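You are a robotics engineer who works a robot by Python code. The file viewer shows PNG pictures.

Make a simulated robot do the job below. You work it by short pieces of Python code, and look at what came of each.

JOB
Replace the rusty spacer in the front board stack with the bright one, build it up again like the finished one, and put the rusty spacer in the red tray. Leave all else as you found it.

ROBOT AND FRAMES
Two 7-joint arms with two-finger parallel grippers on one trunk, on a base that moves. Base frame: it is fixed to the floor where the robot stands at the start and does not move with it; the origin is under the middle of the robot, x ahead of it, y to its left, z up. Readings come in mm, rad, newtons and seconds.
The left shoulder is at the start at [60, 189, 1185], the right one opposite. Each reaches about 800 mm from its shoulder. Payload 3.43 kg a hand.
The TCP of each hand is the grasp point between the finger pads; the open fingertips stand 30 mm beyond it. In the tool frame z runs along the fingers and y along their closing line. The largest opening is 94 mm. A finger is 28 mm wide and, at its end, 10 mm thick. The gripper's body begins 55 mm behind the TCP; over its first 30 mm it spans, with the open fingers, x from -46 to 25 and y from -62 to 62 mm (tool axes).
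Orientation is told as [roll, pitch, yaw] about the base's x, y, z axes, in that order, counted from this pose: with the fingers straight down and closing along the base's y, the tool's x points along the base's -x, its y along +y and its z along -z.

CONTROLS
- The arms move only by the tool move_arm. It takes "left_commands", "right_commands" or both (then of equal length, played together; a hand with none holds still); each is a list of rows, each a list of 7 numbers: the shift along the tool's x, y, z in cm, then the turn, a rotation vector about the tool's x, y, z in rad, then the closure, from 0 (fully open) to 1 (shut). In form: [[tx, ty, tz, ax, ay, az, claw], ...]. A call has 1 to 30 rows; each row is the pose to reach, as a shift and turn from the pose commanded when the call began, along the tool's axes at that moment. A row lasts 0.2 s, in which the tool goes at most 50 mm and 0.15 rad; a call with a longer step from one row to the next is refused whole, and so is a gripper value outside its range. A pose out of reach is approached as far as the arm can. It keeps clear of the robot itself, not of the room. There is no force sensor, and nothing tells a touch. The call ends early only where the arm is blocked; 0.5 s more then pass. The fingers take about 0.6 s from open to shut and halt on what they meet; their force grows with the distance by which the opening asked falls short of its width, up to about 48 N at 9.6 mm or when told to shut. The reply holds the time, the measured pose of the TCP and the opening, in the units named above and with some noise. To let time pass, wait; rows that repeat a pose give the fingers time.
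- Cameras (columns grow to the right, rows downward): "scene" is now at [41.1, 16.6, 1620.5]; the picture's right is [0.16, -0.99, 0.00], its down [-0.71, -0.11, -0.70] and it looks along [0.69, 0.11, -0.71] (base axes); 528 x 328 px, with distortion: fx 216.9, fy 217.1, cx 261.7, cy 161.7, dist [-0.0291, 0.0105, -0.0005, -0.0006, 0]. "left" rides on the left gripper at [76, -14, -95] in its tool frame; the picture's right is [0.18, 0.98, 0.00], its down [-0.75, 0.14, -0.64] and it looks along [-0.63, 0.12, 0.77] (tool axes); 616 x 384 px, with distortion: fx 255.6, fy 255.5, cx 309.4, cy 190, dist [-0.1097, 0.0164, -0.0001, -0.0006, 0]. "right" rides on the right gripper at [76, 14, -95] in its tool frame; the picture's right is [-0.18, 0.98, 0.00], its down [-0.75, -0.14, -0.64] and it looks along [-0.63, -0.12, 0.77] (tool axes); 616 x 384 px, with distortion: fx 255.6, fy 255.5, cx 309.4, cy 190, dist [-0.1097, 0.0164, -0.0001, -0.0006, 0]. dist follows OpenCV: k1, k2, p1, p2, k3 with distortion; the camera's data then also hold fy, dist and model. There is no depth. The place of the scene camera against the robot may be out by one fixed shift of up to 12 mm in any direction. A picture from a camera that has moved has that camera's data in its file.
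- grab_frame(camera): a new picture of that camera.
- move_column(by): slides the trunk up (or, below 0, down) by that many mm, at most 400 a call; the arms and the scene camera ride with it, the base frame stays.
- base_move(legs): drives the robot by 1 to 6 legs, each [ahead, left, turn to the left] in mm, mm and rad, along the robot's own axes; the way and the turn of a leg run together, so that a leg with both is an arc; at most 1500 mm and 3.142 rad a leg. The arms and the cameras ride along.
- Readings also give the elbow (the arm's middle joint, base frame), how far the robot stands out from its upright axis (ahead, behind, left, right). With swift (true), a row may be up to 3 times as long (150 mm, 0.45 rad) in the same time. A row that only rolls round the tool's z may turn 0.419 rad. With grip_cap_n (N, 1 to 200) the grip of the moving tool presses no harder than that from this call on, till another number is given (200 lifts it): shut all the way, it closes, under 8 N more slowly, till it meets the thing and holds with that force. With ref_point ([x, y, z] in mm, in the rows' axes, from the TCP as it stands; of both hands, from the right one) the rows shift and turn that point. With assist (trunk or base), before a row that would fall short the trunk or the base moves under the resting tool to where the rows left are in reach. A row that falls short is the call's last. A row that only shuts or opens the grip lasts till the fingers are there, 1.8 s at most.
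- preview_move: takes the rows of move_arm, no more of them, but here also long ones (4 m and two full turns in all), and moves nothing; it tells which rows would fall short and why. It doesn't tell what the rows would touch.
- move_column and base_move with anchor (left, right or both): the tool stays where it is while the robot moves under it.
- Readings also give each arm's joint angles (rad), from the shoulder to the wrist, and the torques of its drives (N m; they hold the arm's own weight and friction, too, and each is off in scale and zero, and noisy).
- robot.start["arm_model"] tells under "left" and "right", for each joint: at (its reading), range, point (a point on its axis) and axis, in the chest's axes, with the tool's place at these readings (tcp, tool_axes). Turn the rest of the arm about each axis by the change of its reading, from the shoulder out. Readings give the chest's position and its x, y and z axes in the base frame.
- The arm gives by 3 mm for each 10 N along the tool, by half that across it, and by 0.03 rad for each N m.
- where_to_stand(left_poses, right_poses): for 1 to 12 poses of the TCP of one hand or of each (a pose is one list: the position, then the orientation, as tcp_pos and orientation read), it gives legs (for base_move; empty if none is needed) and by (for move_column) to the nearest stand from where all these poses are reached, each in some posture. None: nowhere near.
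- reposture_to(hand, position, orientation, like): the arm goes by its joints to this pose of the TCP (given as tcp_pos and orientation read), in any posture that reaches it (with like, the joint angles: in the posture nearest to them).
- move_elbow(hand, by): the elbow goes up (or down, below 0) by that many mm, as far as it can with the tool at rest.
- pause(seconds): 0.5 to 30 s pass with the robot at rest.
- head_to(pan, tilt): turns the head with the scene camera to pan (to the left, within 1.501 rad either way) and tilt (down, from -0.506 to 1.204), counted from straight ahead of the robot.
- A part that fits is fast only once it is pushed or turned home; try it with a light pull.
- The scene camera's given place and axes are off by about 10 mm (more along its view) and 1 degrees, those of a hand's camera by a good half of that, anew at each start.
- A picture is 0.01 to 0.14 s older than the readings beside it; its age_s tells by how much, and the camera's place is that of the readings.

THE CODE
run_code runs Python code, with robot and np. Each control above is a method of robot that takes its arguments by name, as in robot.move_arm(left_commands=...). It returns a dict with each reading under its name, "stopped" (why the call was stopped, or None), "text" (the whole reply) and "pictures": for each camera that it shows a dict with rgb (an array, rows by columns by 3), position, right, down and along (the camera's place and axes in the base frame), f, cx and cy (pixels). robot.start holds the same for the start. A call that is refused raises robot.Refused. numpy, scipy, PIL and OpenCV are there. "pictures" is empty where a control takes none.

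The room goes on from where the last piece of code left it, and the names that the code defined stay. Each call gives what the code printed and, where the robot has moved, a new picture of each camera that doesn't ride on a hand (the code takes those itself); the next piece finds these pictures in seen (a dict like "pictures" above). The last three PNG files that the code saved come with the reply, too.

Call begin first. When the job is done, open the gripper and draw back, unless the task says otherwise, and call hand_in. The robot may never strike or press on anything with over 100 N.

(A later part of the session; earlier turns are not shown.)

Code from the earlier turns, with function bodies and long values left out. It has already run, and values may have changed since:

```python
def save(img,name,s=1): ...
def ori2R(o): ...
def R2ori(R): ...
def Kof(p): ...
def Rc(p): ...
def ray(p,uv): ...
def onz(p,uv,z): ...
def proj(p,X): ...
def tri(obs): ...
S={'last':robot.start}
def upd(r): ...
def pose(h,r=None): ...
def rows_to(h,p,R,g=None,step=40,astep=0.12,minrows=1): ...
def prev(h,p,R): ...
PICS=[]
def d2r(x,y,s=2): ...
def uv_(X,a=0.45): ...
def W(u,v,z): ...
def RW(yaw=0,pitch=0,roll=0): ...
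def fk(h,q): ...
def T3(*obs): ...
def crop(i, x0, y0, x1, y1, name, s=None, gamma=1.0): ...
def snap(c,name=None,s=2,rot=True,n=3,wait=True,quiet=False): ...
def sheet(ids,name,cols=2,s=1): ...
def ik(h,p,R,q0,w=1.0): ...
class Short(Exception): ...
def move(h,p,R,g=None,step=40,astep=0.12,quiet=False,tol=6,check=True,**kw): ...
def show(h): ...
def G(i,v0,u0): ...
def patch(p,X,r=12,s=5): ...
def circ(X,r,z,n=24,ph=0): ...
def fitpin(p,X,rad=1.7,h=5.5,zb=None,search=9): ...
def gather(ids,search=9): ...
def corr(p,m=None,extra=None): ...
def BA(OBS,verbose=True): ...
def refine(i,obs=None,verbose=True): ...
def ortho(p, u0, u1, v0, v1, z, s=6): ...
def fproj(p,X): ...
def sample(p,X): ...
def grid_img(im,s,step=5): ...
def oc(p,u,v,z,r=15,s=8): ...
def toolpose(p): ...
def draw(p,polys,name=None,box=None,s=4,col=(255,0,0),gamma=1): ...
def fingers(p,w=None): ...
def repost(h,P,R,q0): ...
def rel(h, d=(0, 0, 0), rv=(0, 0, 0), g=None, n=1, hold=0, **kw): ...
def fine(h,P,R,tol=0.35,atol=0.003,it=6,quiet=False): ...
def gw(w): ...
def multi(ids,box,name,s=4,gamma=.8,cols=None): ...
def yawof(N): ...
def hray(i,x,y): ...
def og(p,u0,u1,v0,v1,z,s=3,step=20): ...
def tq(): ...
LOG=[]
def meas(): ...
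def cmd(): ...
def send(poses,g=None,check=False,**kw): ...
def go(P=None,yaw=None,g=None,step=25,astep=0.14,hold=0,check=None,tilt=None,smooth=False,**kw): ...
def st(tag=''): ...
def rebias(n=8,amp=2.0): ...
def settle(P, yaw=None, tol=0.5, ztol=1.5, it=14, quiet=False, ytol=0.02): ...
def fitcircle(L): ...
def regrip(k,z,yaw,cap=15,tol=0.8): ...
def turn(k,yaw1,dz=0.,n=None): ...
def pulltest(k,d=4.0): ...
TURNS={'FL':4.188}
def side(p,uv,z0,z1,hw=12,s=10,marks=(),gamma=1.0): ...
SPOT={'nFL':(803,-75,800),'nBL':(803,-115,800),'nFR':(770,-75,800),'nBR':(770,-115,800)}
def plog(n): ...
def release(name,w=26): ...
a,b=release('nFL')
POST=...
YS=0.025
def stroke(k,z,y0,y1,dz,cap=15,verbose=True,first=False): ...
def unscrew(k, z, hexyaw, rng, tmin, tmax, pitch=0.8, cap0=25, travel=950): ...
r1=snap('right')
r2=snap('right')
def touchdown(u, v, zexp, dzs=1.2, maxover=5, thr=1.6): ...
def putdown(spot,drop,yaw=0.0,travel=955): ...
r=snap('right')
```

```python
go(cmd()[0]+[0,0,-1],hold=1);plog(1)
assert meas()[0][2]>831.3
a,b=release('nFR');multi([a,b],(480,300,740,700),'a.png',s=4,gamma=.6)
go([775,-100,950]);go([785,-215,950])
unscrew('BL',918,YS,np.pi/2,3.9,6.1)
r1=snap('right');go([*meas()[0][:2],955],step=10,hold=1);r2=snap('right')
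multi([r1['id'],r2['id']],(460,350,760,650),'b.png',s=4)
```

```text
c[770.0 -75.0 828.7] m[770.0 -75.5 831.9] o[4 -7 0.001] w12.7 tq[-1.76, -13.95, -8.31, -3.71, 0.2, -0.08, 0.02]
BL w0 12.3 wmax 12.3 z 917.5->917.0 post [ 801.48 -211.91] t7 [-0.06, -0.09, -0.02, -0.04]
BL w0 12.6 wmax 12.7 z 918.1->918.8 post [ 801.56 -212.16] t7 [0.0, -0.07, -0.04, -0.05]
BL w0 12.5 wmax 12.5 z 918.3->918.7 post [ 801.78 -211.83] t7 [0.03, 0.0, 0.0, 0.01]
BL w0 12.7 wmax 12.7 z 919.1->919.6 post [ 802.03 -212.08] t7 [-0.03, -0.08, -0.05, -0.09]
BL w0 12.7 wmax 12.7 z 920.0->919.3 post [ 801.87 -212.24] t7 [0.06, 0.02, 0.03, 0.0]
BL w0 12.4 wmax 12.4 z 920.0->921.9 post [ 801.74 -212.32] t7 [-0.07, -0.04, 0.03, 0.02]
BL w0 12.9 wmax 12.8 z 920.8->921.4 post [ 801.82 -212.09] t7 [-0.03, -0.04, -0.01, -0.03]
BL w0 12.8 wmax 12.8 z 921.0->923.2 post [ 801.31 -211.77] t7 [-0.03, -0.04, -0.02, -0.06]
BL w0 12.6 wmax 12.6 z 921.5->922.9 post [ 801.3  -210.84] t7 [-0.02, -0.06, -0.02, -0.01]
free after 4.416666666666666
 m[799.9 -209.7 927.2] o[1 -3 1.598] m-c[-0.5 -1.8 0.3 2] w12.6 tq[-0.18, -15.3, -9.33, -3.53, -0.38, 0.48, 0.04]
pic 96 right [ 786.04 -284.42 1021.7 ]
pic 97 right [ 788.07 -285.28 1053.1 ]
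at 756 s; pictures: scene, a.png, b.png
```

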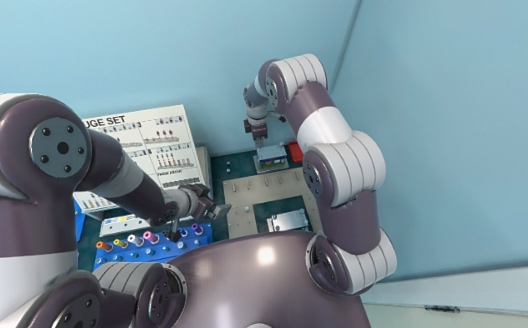

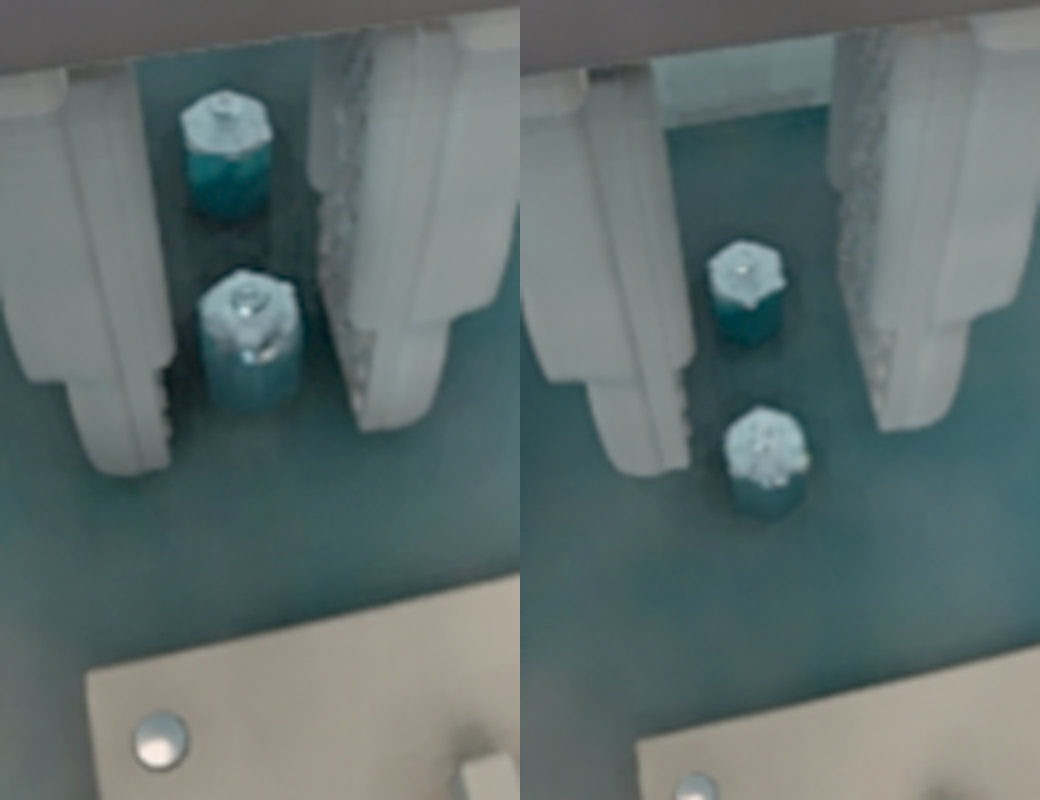

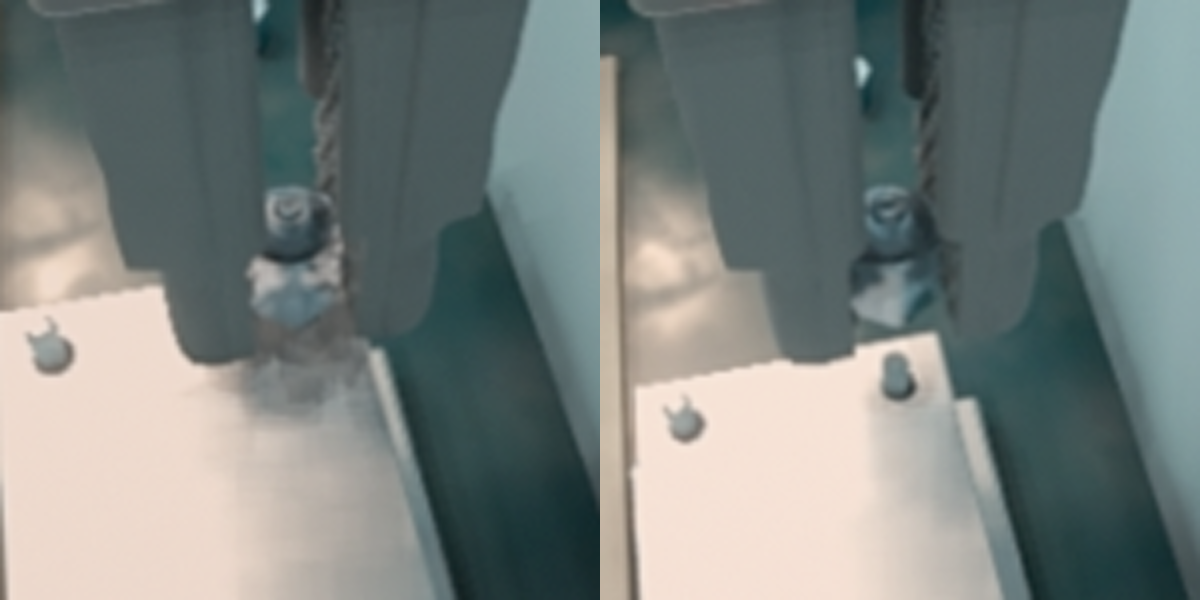

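```python
SPOT['nBL']=(803,-121,800);SPOT['nBR']=(770,-121,800)
def putdown(spot,drop,yaw=0.0,travel=955):
    u,v,z=spot
    go([cmd()[0][0],cmd()[0][1],travel],step=15);go([min(cmd()[0][0],785),cmd()[0][1],travel],yaw=yaw,tilt=(0,0))
    go([min(u,775),v,travel-5]);go([u,v,z+drop+45]);go([u,v,z+drop+5],step=12,hold=1)
    ok=touchdown(u,v,z+drop,maxover=8);st('down %s'%ok)
    if not ok: raise Short('no contact')
putdown(SPOT['nBL'],34)
a,b=release('nBL',w=24);multi([a,b],(400,300,740,700),'a.png',s=3,gamma=.6)
go([780,-125,950]);go([785,-300,950])
POST['BR']=np.array([804.8,-303.8])
unscrew('BR',918,YS,np.pi/2,3.9,6.1)
r1=snap('right');go([*meas()[0][:2],955],step=10,hold=1);r2=snap('right')
multi([r1['id'],r2['id']],(460,350,760,650),'b.png',s=4)
```

```text
down True m[803.6 -119.8 833.7] o[4 -3 0.000] m-c[0.6 1.2 3.1 0] w12.6 tq[-0.78, -14.93, -8.21, -3.51, 0.0, -0.03, -0.06]
BR w0 12.4 wmax 12.4 z 918.4->917.0 post [ 805.23 -303.25] t7 [-0.02, -0.13, -0.13, -0.03]
BR w0 12.7 wmax 12.7 z 918.2->919.3 post [ 804.76 -303.65] t7 [-0.06, 0.09, -0.08, -0.03]
BR w0 12.7 wmax 12.7 z 919.1->918.8 post [ 805.03 -303.31] t7 [0.0, -0.02, -0.02, -0.03]
BR w0 12.6 wmax 12.5 z 918.8->919.3 post [ 805.49 -303.35] t7 [0.05, -0.02, -0.07, -0.03]
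BR w0 12.5 wmax 12.5 z 919.9->920.4 post [ 806.06 -303.35] t7 [0.06, -0.01, 0.03, -0.04]
BR w0 12.4 wmax 12.4 z 920.3->919.7 post [ 806.18 -303.11] t7 [-0.01, -0.02, 0.0, -0.02]
BR w0 12.9 wmax 12.8 z 920.3->920.7 post [ 806.03 -302.87] t7 [0.09, 0.0, -0.08, -0.01]
BR w0 12.5 wmax 12.5 z 921.3->920.1 post [ 805.79 -303.17] t7 [0.04, -0.02, -0.05, -0.05]
BR w0 12.7 wmax 12.7 z 920.1->921.5 post [ 805.4  -302.95] t7 [-0.05, 0.02, -0.02, -0.04]
free after 4.416666666666666
 m[805.0 -303.0 924.8] o[-8 2 1.598] m-c[0.3 -0.4 -0.7 2] w12.6 tq[-2.02, -15.33, -9.46, -3.36, 0.38, 0.41, -0.02]
pic 101 right [ 792.29 -378.61 1019.9 ]
pic 102 right [ 790.58 -377.79 1048.5 ]
at 893 s; pictures: scene, a.png, b.png
```

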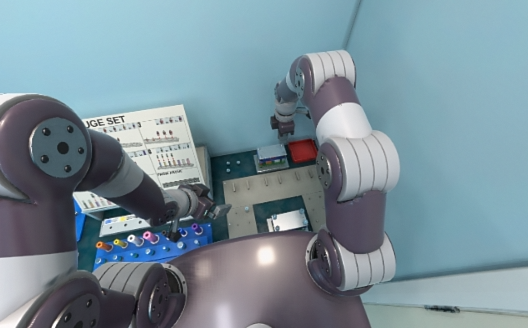

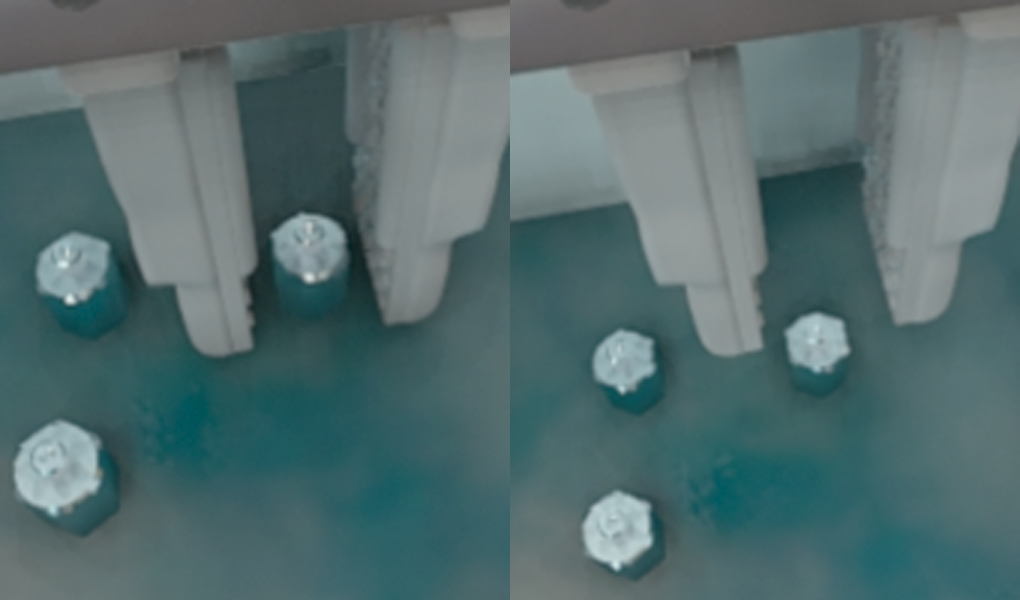

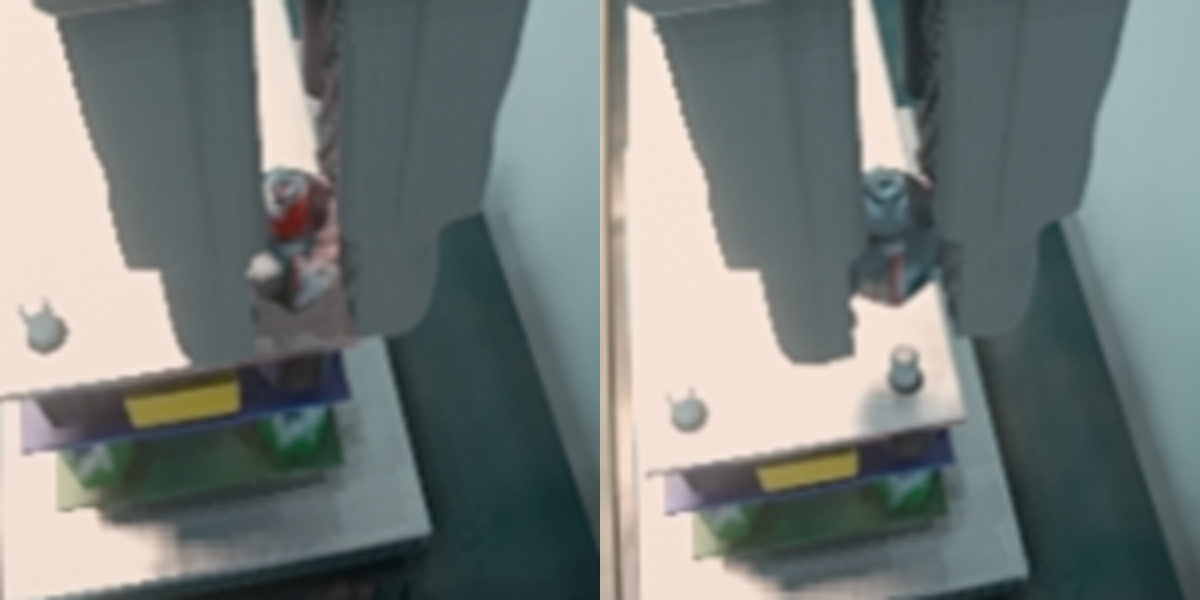

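```python
putdown(SPOT['nBR'],32.5)
a,b=release('nBR',w=24);multi([b],(300,300,740,768),'a.png',s=3,gamma=.6)
go([775,-125,950]);go([775,-260,945],g=0.0)
ids=[]
for (u,v,z,yaw) in [(780,-258,930,0),(785,-258,930,1.59),(785,-258,930,-1.55)]:
    go([u,v,z],yaw=yaw,hold=1);ids.append(snap('right')['id'])
save(np.vstack([np.hstack([oc(corr(PICS[i]),*POST[k],881) for k in POST]) for i in ids]),'b.png')
save(np.vstack([og(corr(PICS[i]),745,825,-330,-190,881,s=5,step=10) for i in ids]),'c.png')
print(POST)
```

```text
down True m[769.7 -119.2 831.6] o[2 -3 0.001] m-c[-0.3 1.8 2.5 1] w12.6 tq[0.66, -12.94, -7.44, -3.34, -0.28, -0.5, -0.02]
pic 106 right [ 702.51 -242.84 1026.7 ]
pic 107 right [ 770.79 -333.24 1026.  ]
pic 108 right [ 796.64 -182.7  1025.3 ]
{'BL': array([ 801.3 , -210.84]), 'BR': array([ 805.4 , -302.95]), 'FL': array([ 764.3, -211.8]), 'FR': array([ 766.61, -305.2 ])}
at 923 s; pictures: scene, a.png, b.png, c.png
```

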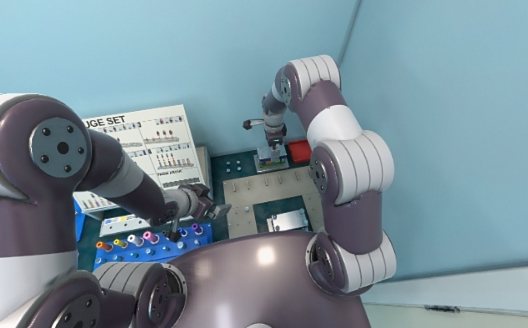

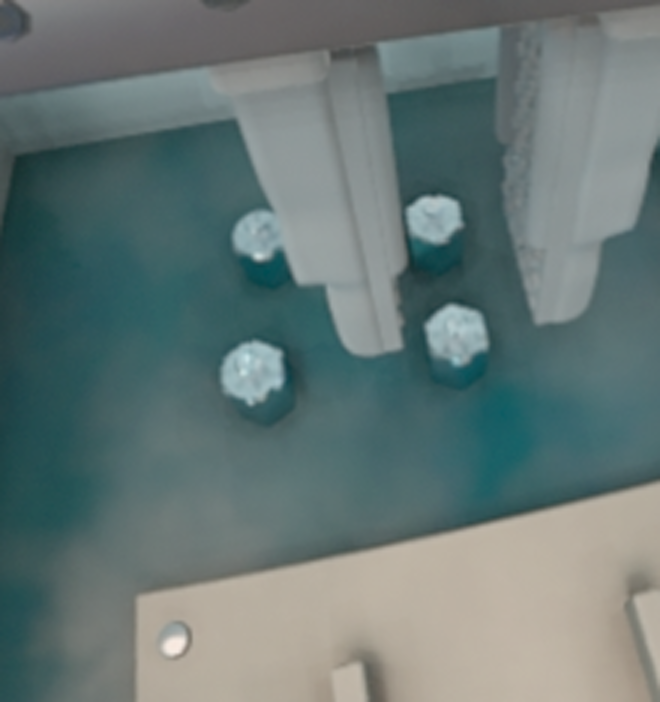

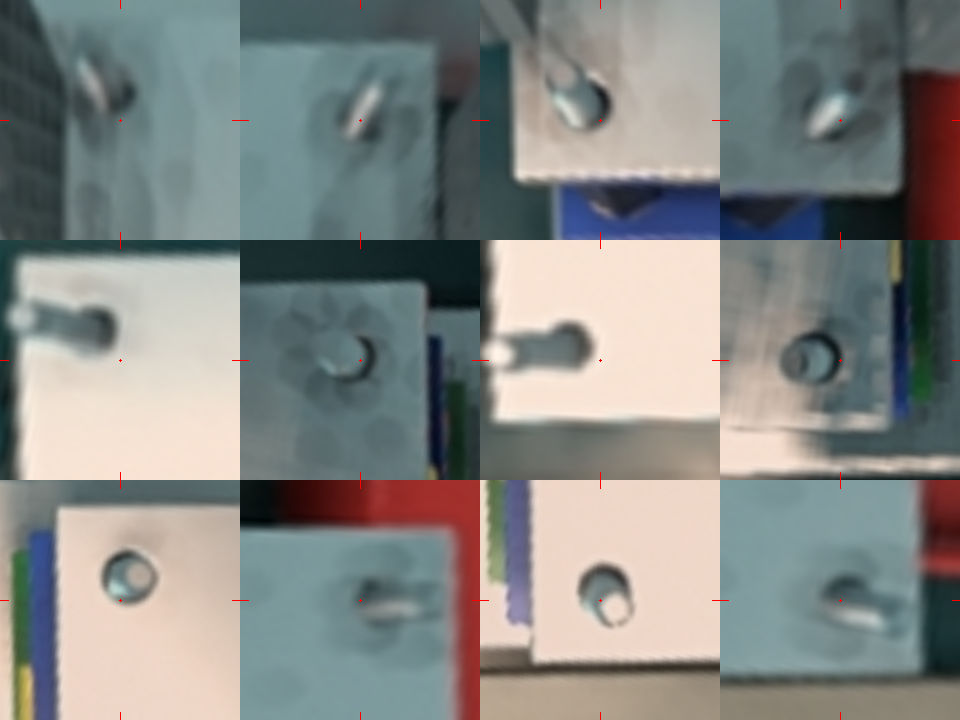

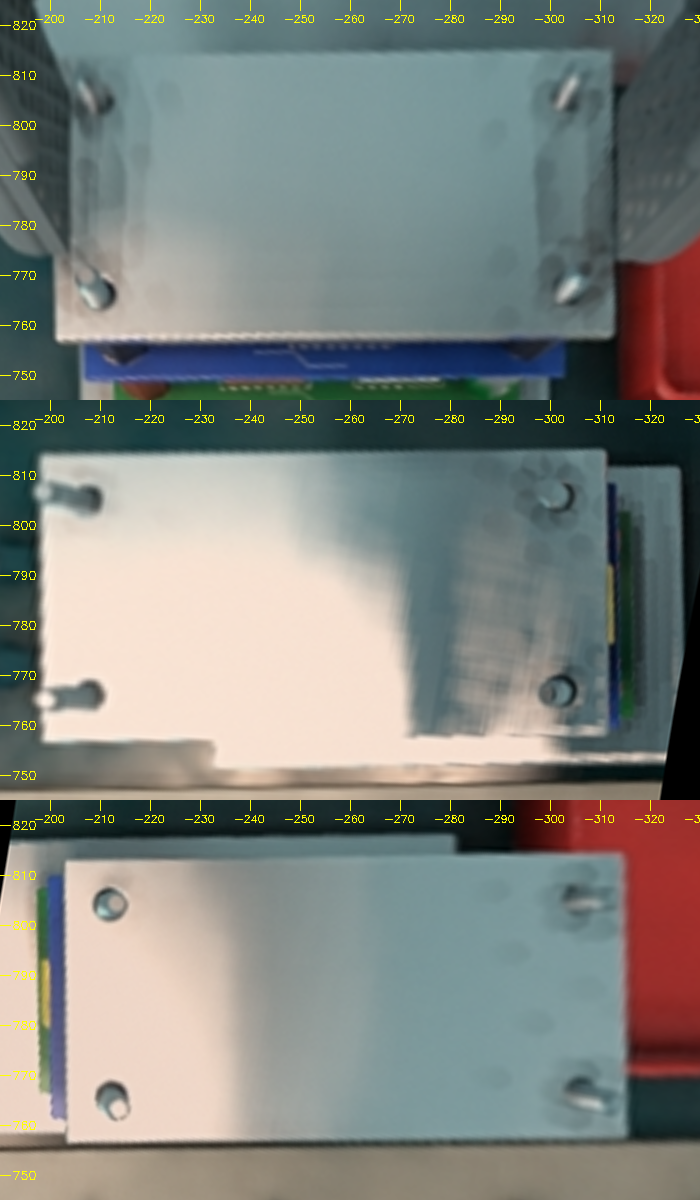

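```python
YS=0.012;CC=np.array([785.6,-257.5])
go([*CC,930],yaw=YS-np.pi/2,g=gw(72),hold=1);go([*CC,905.5],step=8,hold=1);settle([*CC,905.5],tol=0.6,ztol=0.8)
c0=snap('right')
go(g=1.0,grip_cap_n=15,hold=1);st('closed');c1=snap('right','a.png');GRASP={'cover':(meas(),c1['id'])}
p=meas()[0]
for dz in (2,4,6,9,12,16):
    go([*p[:2],p[2]+dz],hold=1);st()
c2=snap('right','b.png')
```

```text
settle10 m[785.8 -257.2 905.6] o[1 0 -1.560] m-c[-0.2 0.3 -0.2 -1] w72.9 tq[-0.61, -14.73, -9.46, -3.92, -0.07, -0.07, -0.04]
pic 109 right [ 799.86 -182.48  999.9 ]
closed m[785.8 -256.6 906.0] o[1 -2 -1.560] m-c[-0.2 0.9 0.2 -1] w55.2 tq[-0.74, -15.25, -9.33, -3.86, -0.05, -0.12, -0.01]
pic 110 right [ 798.59 -181.2  1000.4 ]
 m[787.0 -258.2 907.7] o[1 -2 -1.560] m-c[1.2 -1.6 -0.3 -1] w55.2 tq[-0.65, -15.01, -9.51, -3.84, -0.1, -0.01, 0.01]
 m[786.6 -256.7 909.5] o[3 1 -1.558] m-c[0.9 -0.1 -0.5 1] w55.2 tq[-0.75, -15.43, -10.61, -4.69, -0.06, -0.16, 0.0]
 m[785.6 -257.2 913.5] o[3 1 -1.558] m-c[-0.2 -0.6 1.5 1] w55.2 tq[-0.68, -15.14, -10.0, -4.16, -0.04, -0.18, 0.01]
 m[785.3 -255.9 915.0] o[1 1 -1.561] m-c[-0.5 0.7 0.0 -2] w55.2 tq[-0.6, -14.93, -9.79, -4.05, -0.06, -0.02, 0.04]
 m[787.0 -256.6 919.0] o[1 1 -1.561] m-c[1.3 0.1 1.0 -2] w55.2 tq[-0.86, -15.51, -9.75, -3.91, -0.02, -0.02, 0.01]
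 m[786.0 -257.2 923.2] o[1 1 -1.561] m-c[0.2 -0.5 1.2 -2] w55.2 tq[-0.8, -14.76, -9.94, -4.3, -0.05, 0.01, -0.02]
pic 111 right [ 799.85 -178.59 1016.5 ]
at 937 s; pictures: scene, a.png, b.png
```

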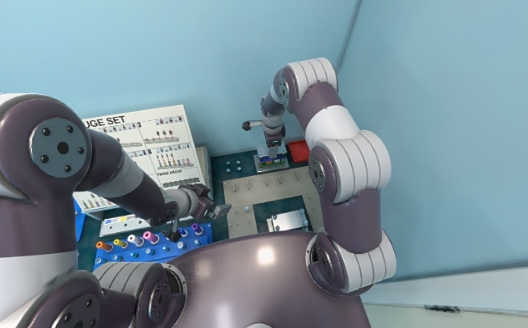

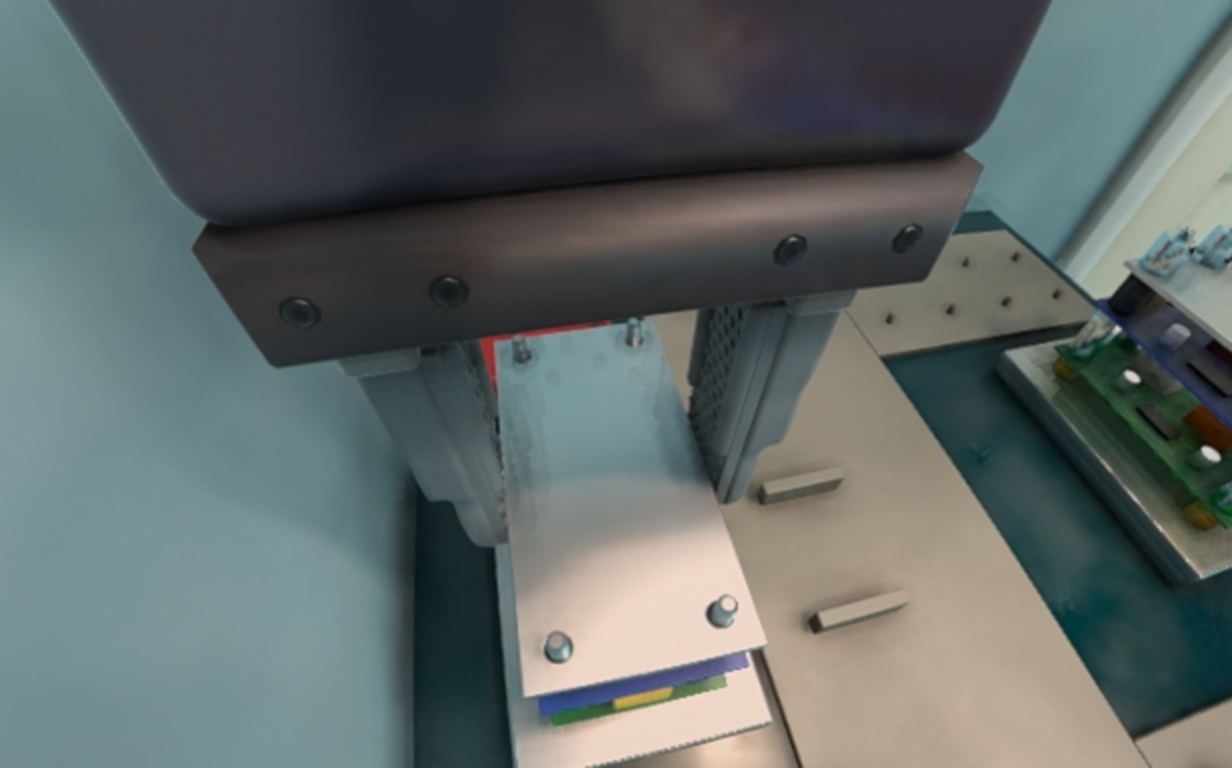

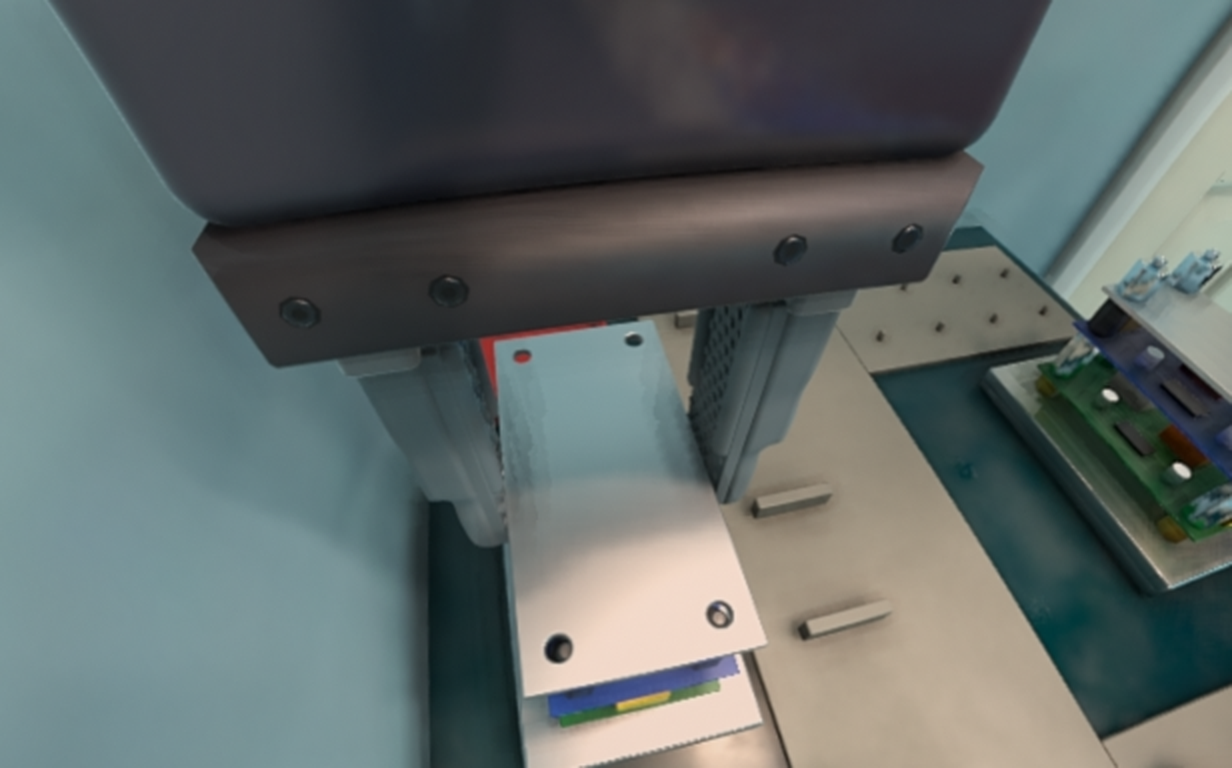

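```python
go([*CC,945],step=10);go([696.5,-379,940]);go([696.5,-379,880]);go([696.5,-379,846],step=10,hold=1);st()
c=snap('right','a.png')
ok=touchdown(696.5,-379,837,maxover=7);st('down %s'%ok);plog(5)
c=snap('right','b.png')
```

```text
m[694.7 -378.8 843.8] o[0 1 -1.561] m-c[-1.8 0.2 -2.2 -2] w55.2 tq[-0.35, -13.66, -7.49, -2.23, -0.02, -0.12, -0.04]
pic 112 right [ 707.38 -301.28  941.2 ]
down True m[697.0 -379.9 839.5] o[0 1 -1.561] m-c[0.5 -0.9 1.9 -2] w55.2 tq[-0.74, -11.27, -6.63, -2.36, -0.06, -0.17, 0.0]
c[696.5 -379.0 842.4] m[697.0 -379.6 842.1] o[1 1 -1.561] w55.2 tq[-0.72, -13.02, -8.0, -2.51, -0.02, -0.05, 0.0]
c[696.5 -379.0 841.2] m[695.6 -379.9 839.7] o[1 1 -1.561] w55.2 tq[-0.68, -13.36, -7.95, -2.5, -0.07, -0.11, -0.01]
c[696.5 -379.0 840.0] m[697.0 -379.9 839.6] o[1 1 -1.561] w55.2 tq[-1.18, -12.11, -7.69, -2.53, 0.0, 0.04, -0.02]
c[696.5 -379.0 838.8] m[697.0 -379.9 839.5] o[0 1 -1.561] w55.2 tq[-0.51, -10.83, -6.87, -2.21, 0.04, -0.05, -0.06]
c[696.5 -379.0 837.6] m[697.0 -379.9 839.5] o[0 1 -1.561] w55.2 tq[-0.74, -11.27, -6.63, -2.36, -0.06, -0.17, 0.0]
pic 113 right [ 709.39 -301.47  935.5 ]
at 948 s; pictures: scene, a.png, b.png
```

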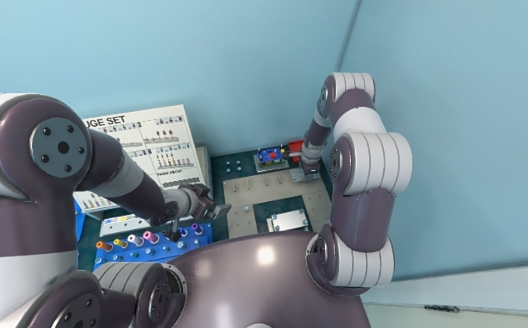

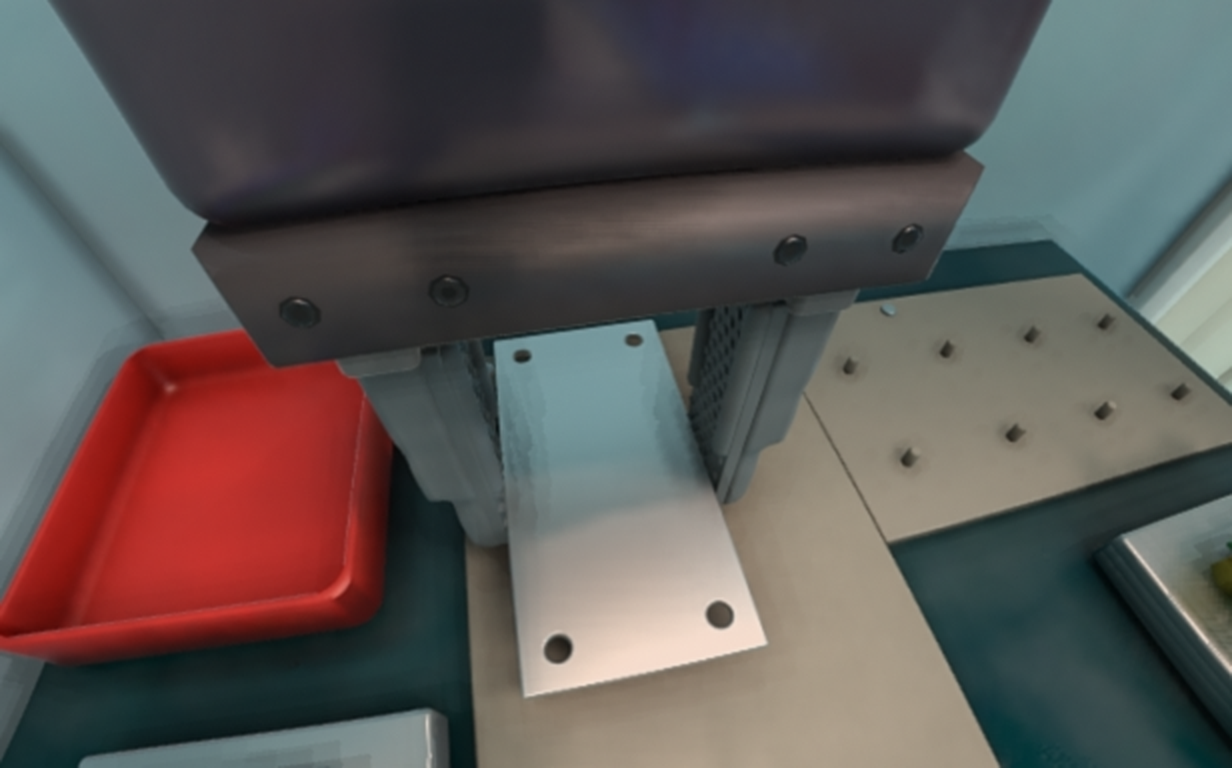

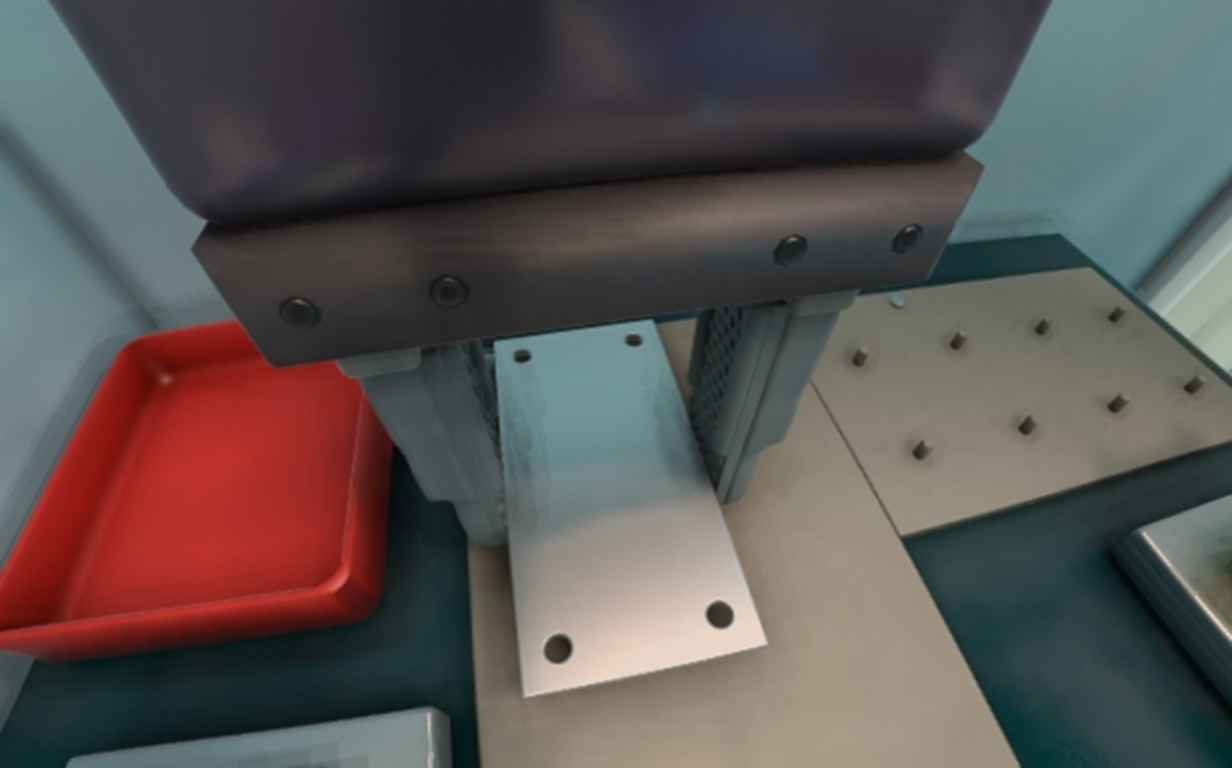

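```python
a,b=release('cover',w=69);multi([a,b],(400,300,860,768),'a.png',s=2)
go([696.5,-379,940]);go([780,-258,935],g=0.0)
ids=[]
for (u,v,z,yaw) in [(785,-258,925,-1.55),(780,-258,925,0),(785,-258,925,1.59)]:
    go([u,v,z],yaw=yaw,hold=1);ids.append(snap('right')['id'])
POST={'BL':CC+[18.7,46.3],'BR':CC+[19.8,-45.8],'FL':CC+[-19.8,45.8],'FR':CC+[-18.7,-46.3]}
save(np.vstack([np.hstack([oc(corr(PICS[i]),*POST[k],880) for k in POST]) for i in ids]),'b.png')
save(np.vstack([og(corr(PICS[i]),745,825,-330,-190,862,s=5,step=10) for i in ids]),'c.png')
```

```text
pic 117 right [ 797.07 -181.58 1020.2 ]
pic 118 right [ 701.47 -242.23 1019.2 ]
pic 119 right [ 772.27 -333.62 1019.5 ]
at 963 s; pictures: scene, a.png, b.png, c.png
```

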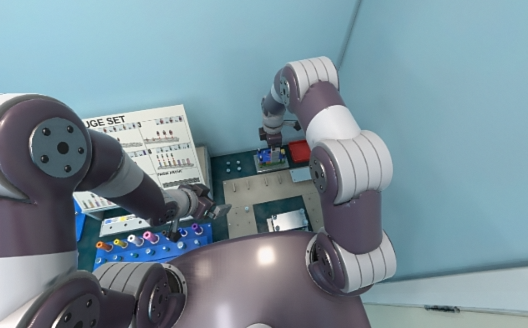

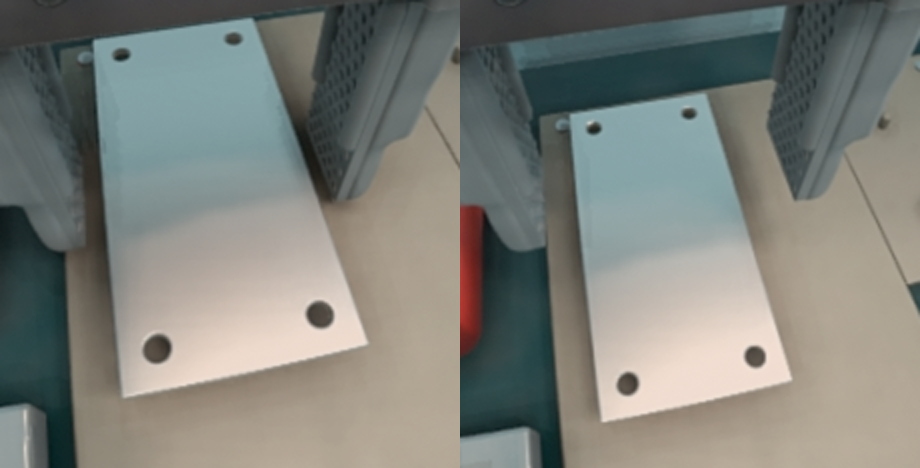

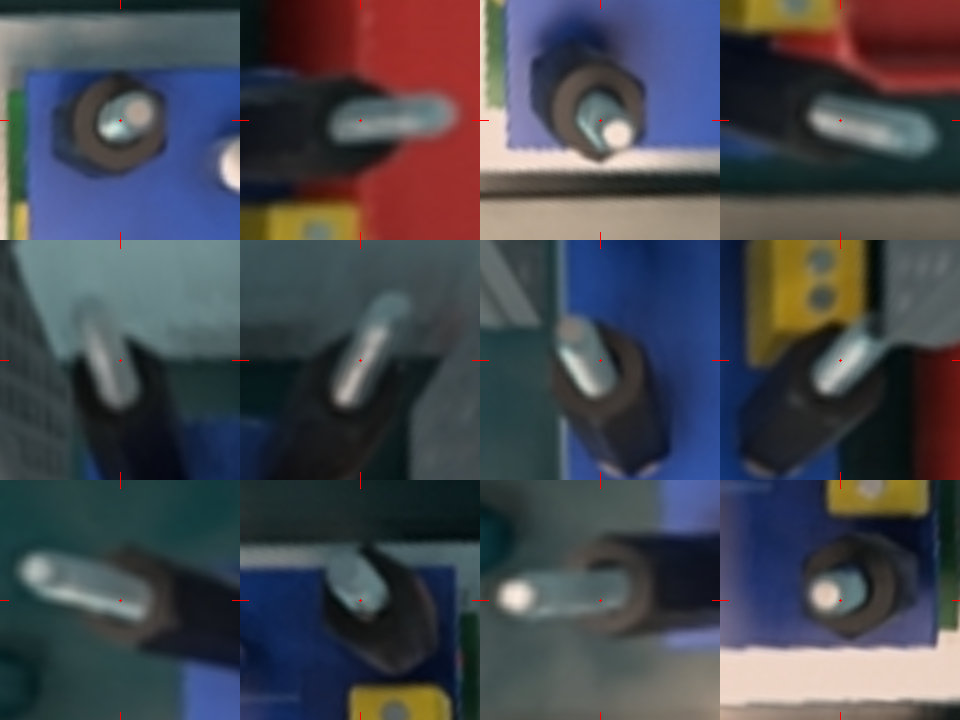

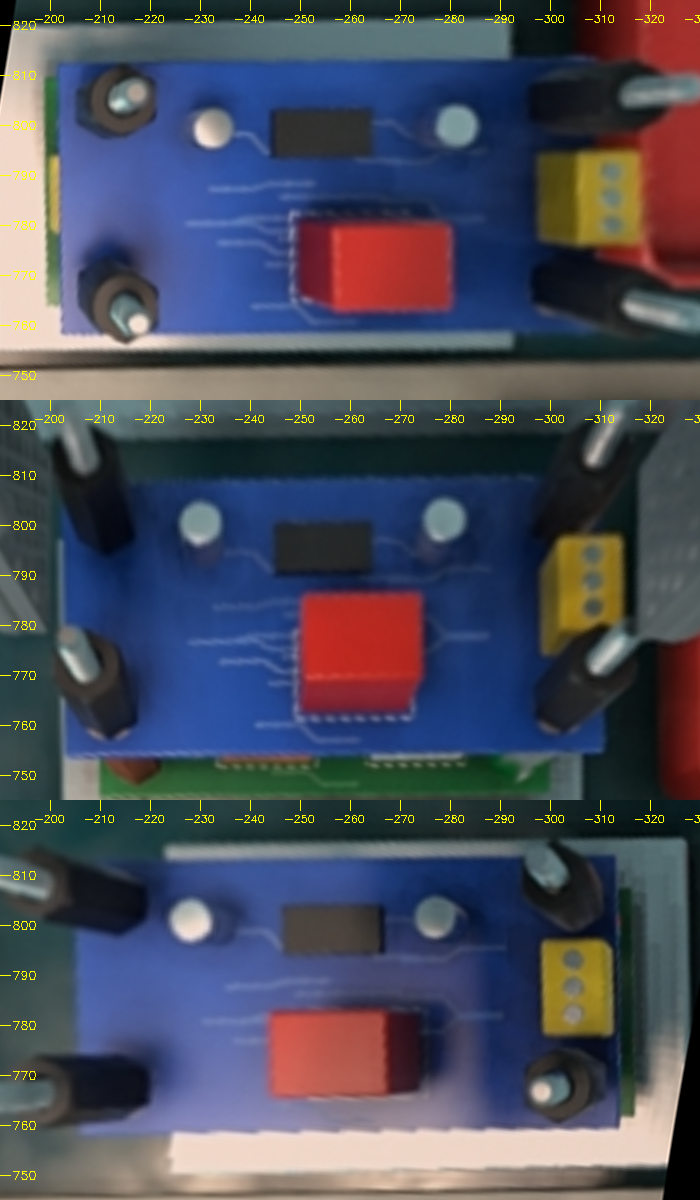

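```python
POST={'BL':np.array([804.0,-211.2]),'BR':np.array([805.2,-303.7]),'FL':np.array([765.5,-211.7]),'FR':np.array([766.7,-304.2])}
go([775,-290,930],yaw=YS,g=gw(22));go([*POST['FR'],925]);go([*POST['FR'],908],step=6,hold=1);settle([*POST['FR'],908],tol=0.8,ztol=0.7)
move('left',W(660,-110,940),RW(-0.8,-0.7),tol=14)
move('left',W(715,-170,895),RW(-0.8,-0.8),tol=14)
p=snap('left','b.png');st()
save(np.hstack([side(corr(p),POST[k],850,900,hw=20) for k in ('BL','FL')]+[side(corr(p),(778,-304),850,900,hw=35)]),'a.png')
r=snap('right');crop(r['id'],440,340,780,680,'c.png')
```

```text
settle2 m[767.1 -304.3 907.5] o[2 2 0.014] m-c[-0.6 0.4 -0.4 2] w21.7 tq[-0.74, -14.1, -9.42, -3.77, -0.09, 0.05, -0.02]
left [ 658.33 -109.45  938.3 ] [-0.001, -0.703, -0.809] w 94.0 q [-0.38, 0.222, 1.047, 1.826, -0.466, -0.661, 0.03] t 970.8 
left [ 718.47 -173.7   897.3 ] [0.001, -0.8, -0.797] w 94.0 q [-0.48, 0.525, 1.007, 1.48, -0.382, -0.679, 0.066] t 971.9 
pic 120 left [622.45 -95.45 908.4 ]
 m[767.3 -304.7 907.4] o[2 2 0.014] m-c[-0.4 0.0 -0.5 2] w21.7 tq[-0.72, -14.67, -9.28, -3.42, -0.08, -0.1, 0.0]
pic 121 right [ 691.09 -291.3  1004.3 ]
at 973 s; pictures: scene, b.png, a.png, c.png
```

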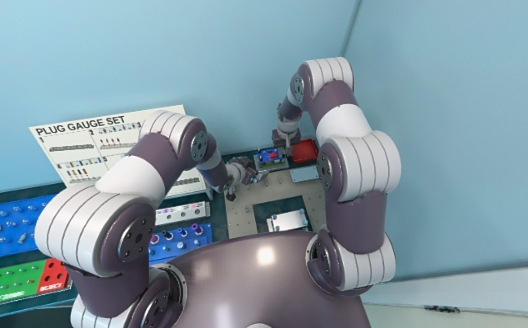

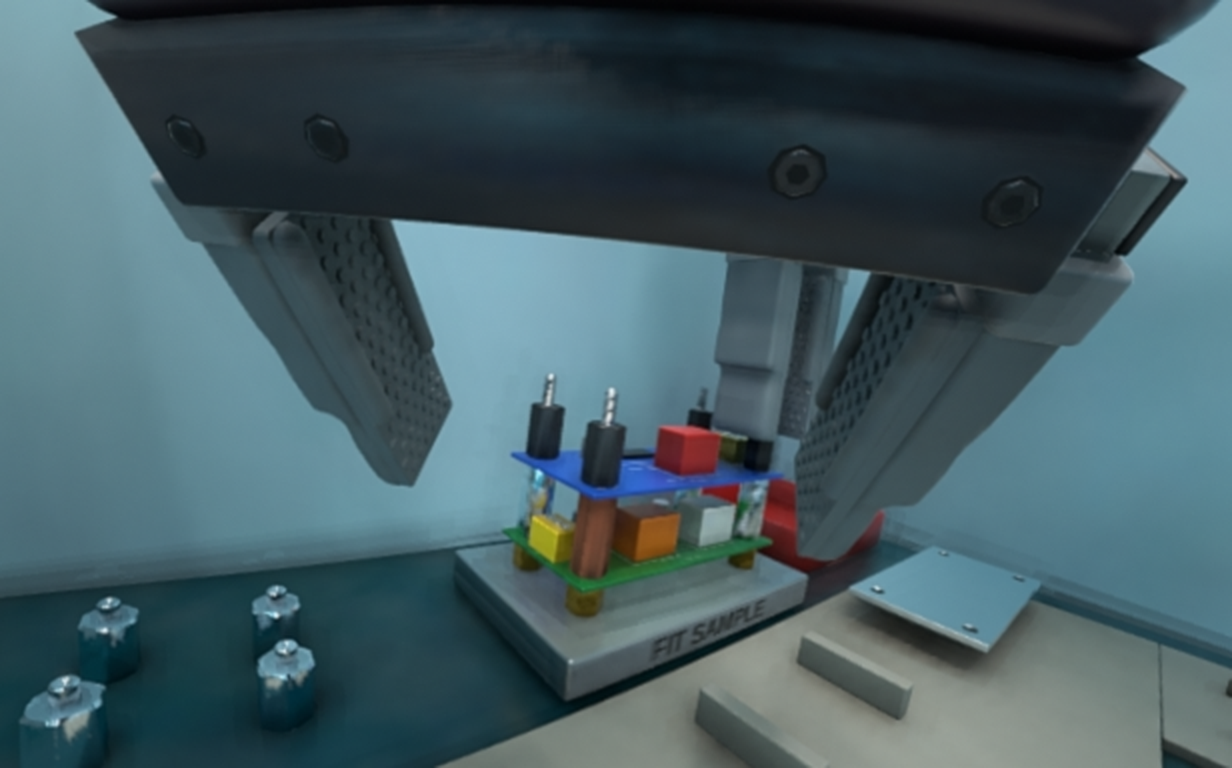

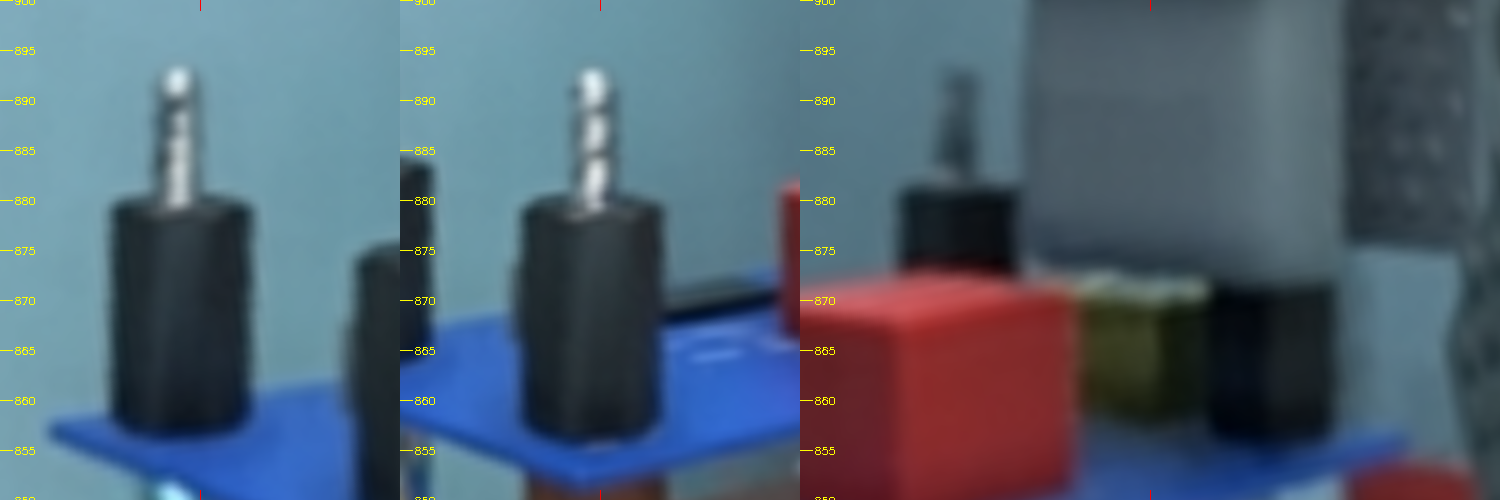

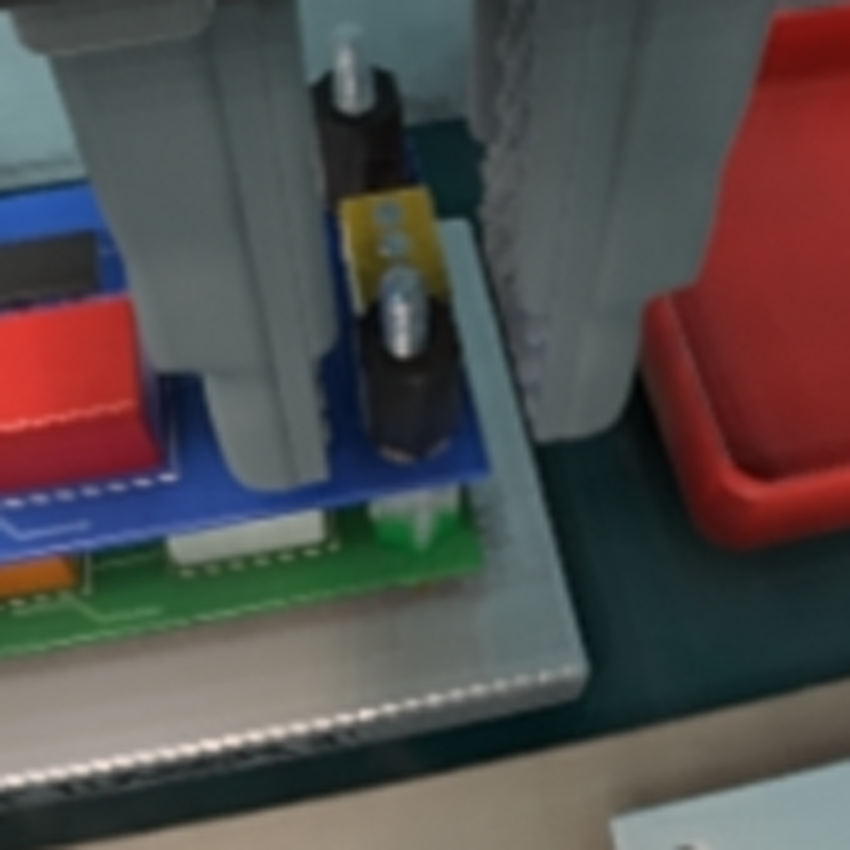

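```python
move('left',W(660,-110,940),RW(-0.8,-0.7),tol=14)
move('left',W(560,0,1010),RW(-0.8,-0.55),tol=14)
go([*POST['FR'],930],step=8)
print(S['last']['chest position'])
def unscrew(k,z,hexyaw,rng,tmin,tmax,pitch=0.8,cap0=30,travel=935,wlim=(10.3,13.6),zmin=None):
    y=hexyaw+np.ceil((-rng-0.06-hexyaw)/(np.pi/3))*(np.pi/3)
    go([*POST[k],travel],yaw=y,g=gw(23),tilt=(0,0),hold=1);go([*POST[k],z+3],step=8,hold=1);go([*POST[k],z],hold=1)
    T=0;first=True;wref=None
    while T<tmax:
        y1=YS+rng
        w0,wm=stroke(k,z+T*pitch,y,y1,1.0,cap=cap0 if first else 15,first=first);first=False
        wref=wref or w0
        if not wlim[0]<w0<wlim[1] or wm>wref+1.1: raise Short(f'odd grip {w0} {wm}')
        T+=(y1-y)/(2*np.pi);y=y1-2*rng;TURNS[k]=T
        if T>=tmin and pulltest(k):
            print('free after',T);st();return True
    raise Short('not free')
def liftoff(name):
    p=meas()[0];r1=snap('right',quiet=True)
    for dz in (3,6,10): go([*p[:2],p[2]+dz],hold=1)
    st('lifted');go([*p[:2],p[2]+28],step=8,hold=1);r2=snap('right',quiet=True)
    multi([r1['id'],r2['id']],(460,350,760,700),name,s=4)
unscrew('FR',907.3,YS,2*np.pi/3,3.9,8.1)
liftoff('a.png')
```

```text
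left [ 658.77 -105.33  940.2 ] [-0.003, -0.704, -0.793] w 94.0 q [-0.363, 0.216, 1.047, 1.829, -0.475, -0.663, 0.037] t 973.9 
Traceback (most recent call last):
  File "code84", line 3, in <module>
    move('left',W(560,0,1010),RW(-0.8,-0.55),tol=14)
    ~~~~^^^^^^^^^^^^^^^^^^^^^^^^^^^^^^^^^^^^^^^^^^^^
  File "code28", line 10, in move
    if 'every row is in reach' not in t: raise Short('preview: '+t)
                                         ^^^^^^^^^^^^^^^^^^^^^^^^^^
Short: preview: left hand would fall short: row 5 (row 5: the arm would meet the robot's body; short by 10.0 mm and 0.017 rad; the last pose is in reach with the trunk moved by -50.0 mm; with assist the robot looks for a place from which the rows are in reach)
at 974 s; pictures: scene
```

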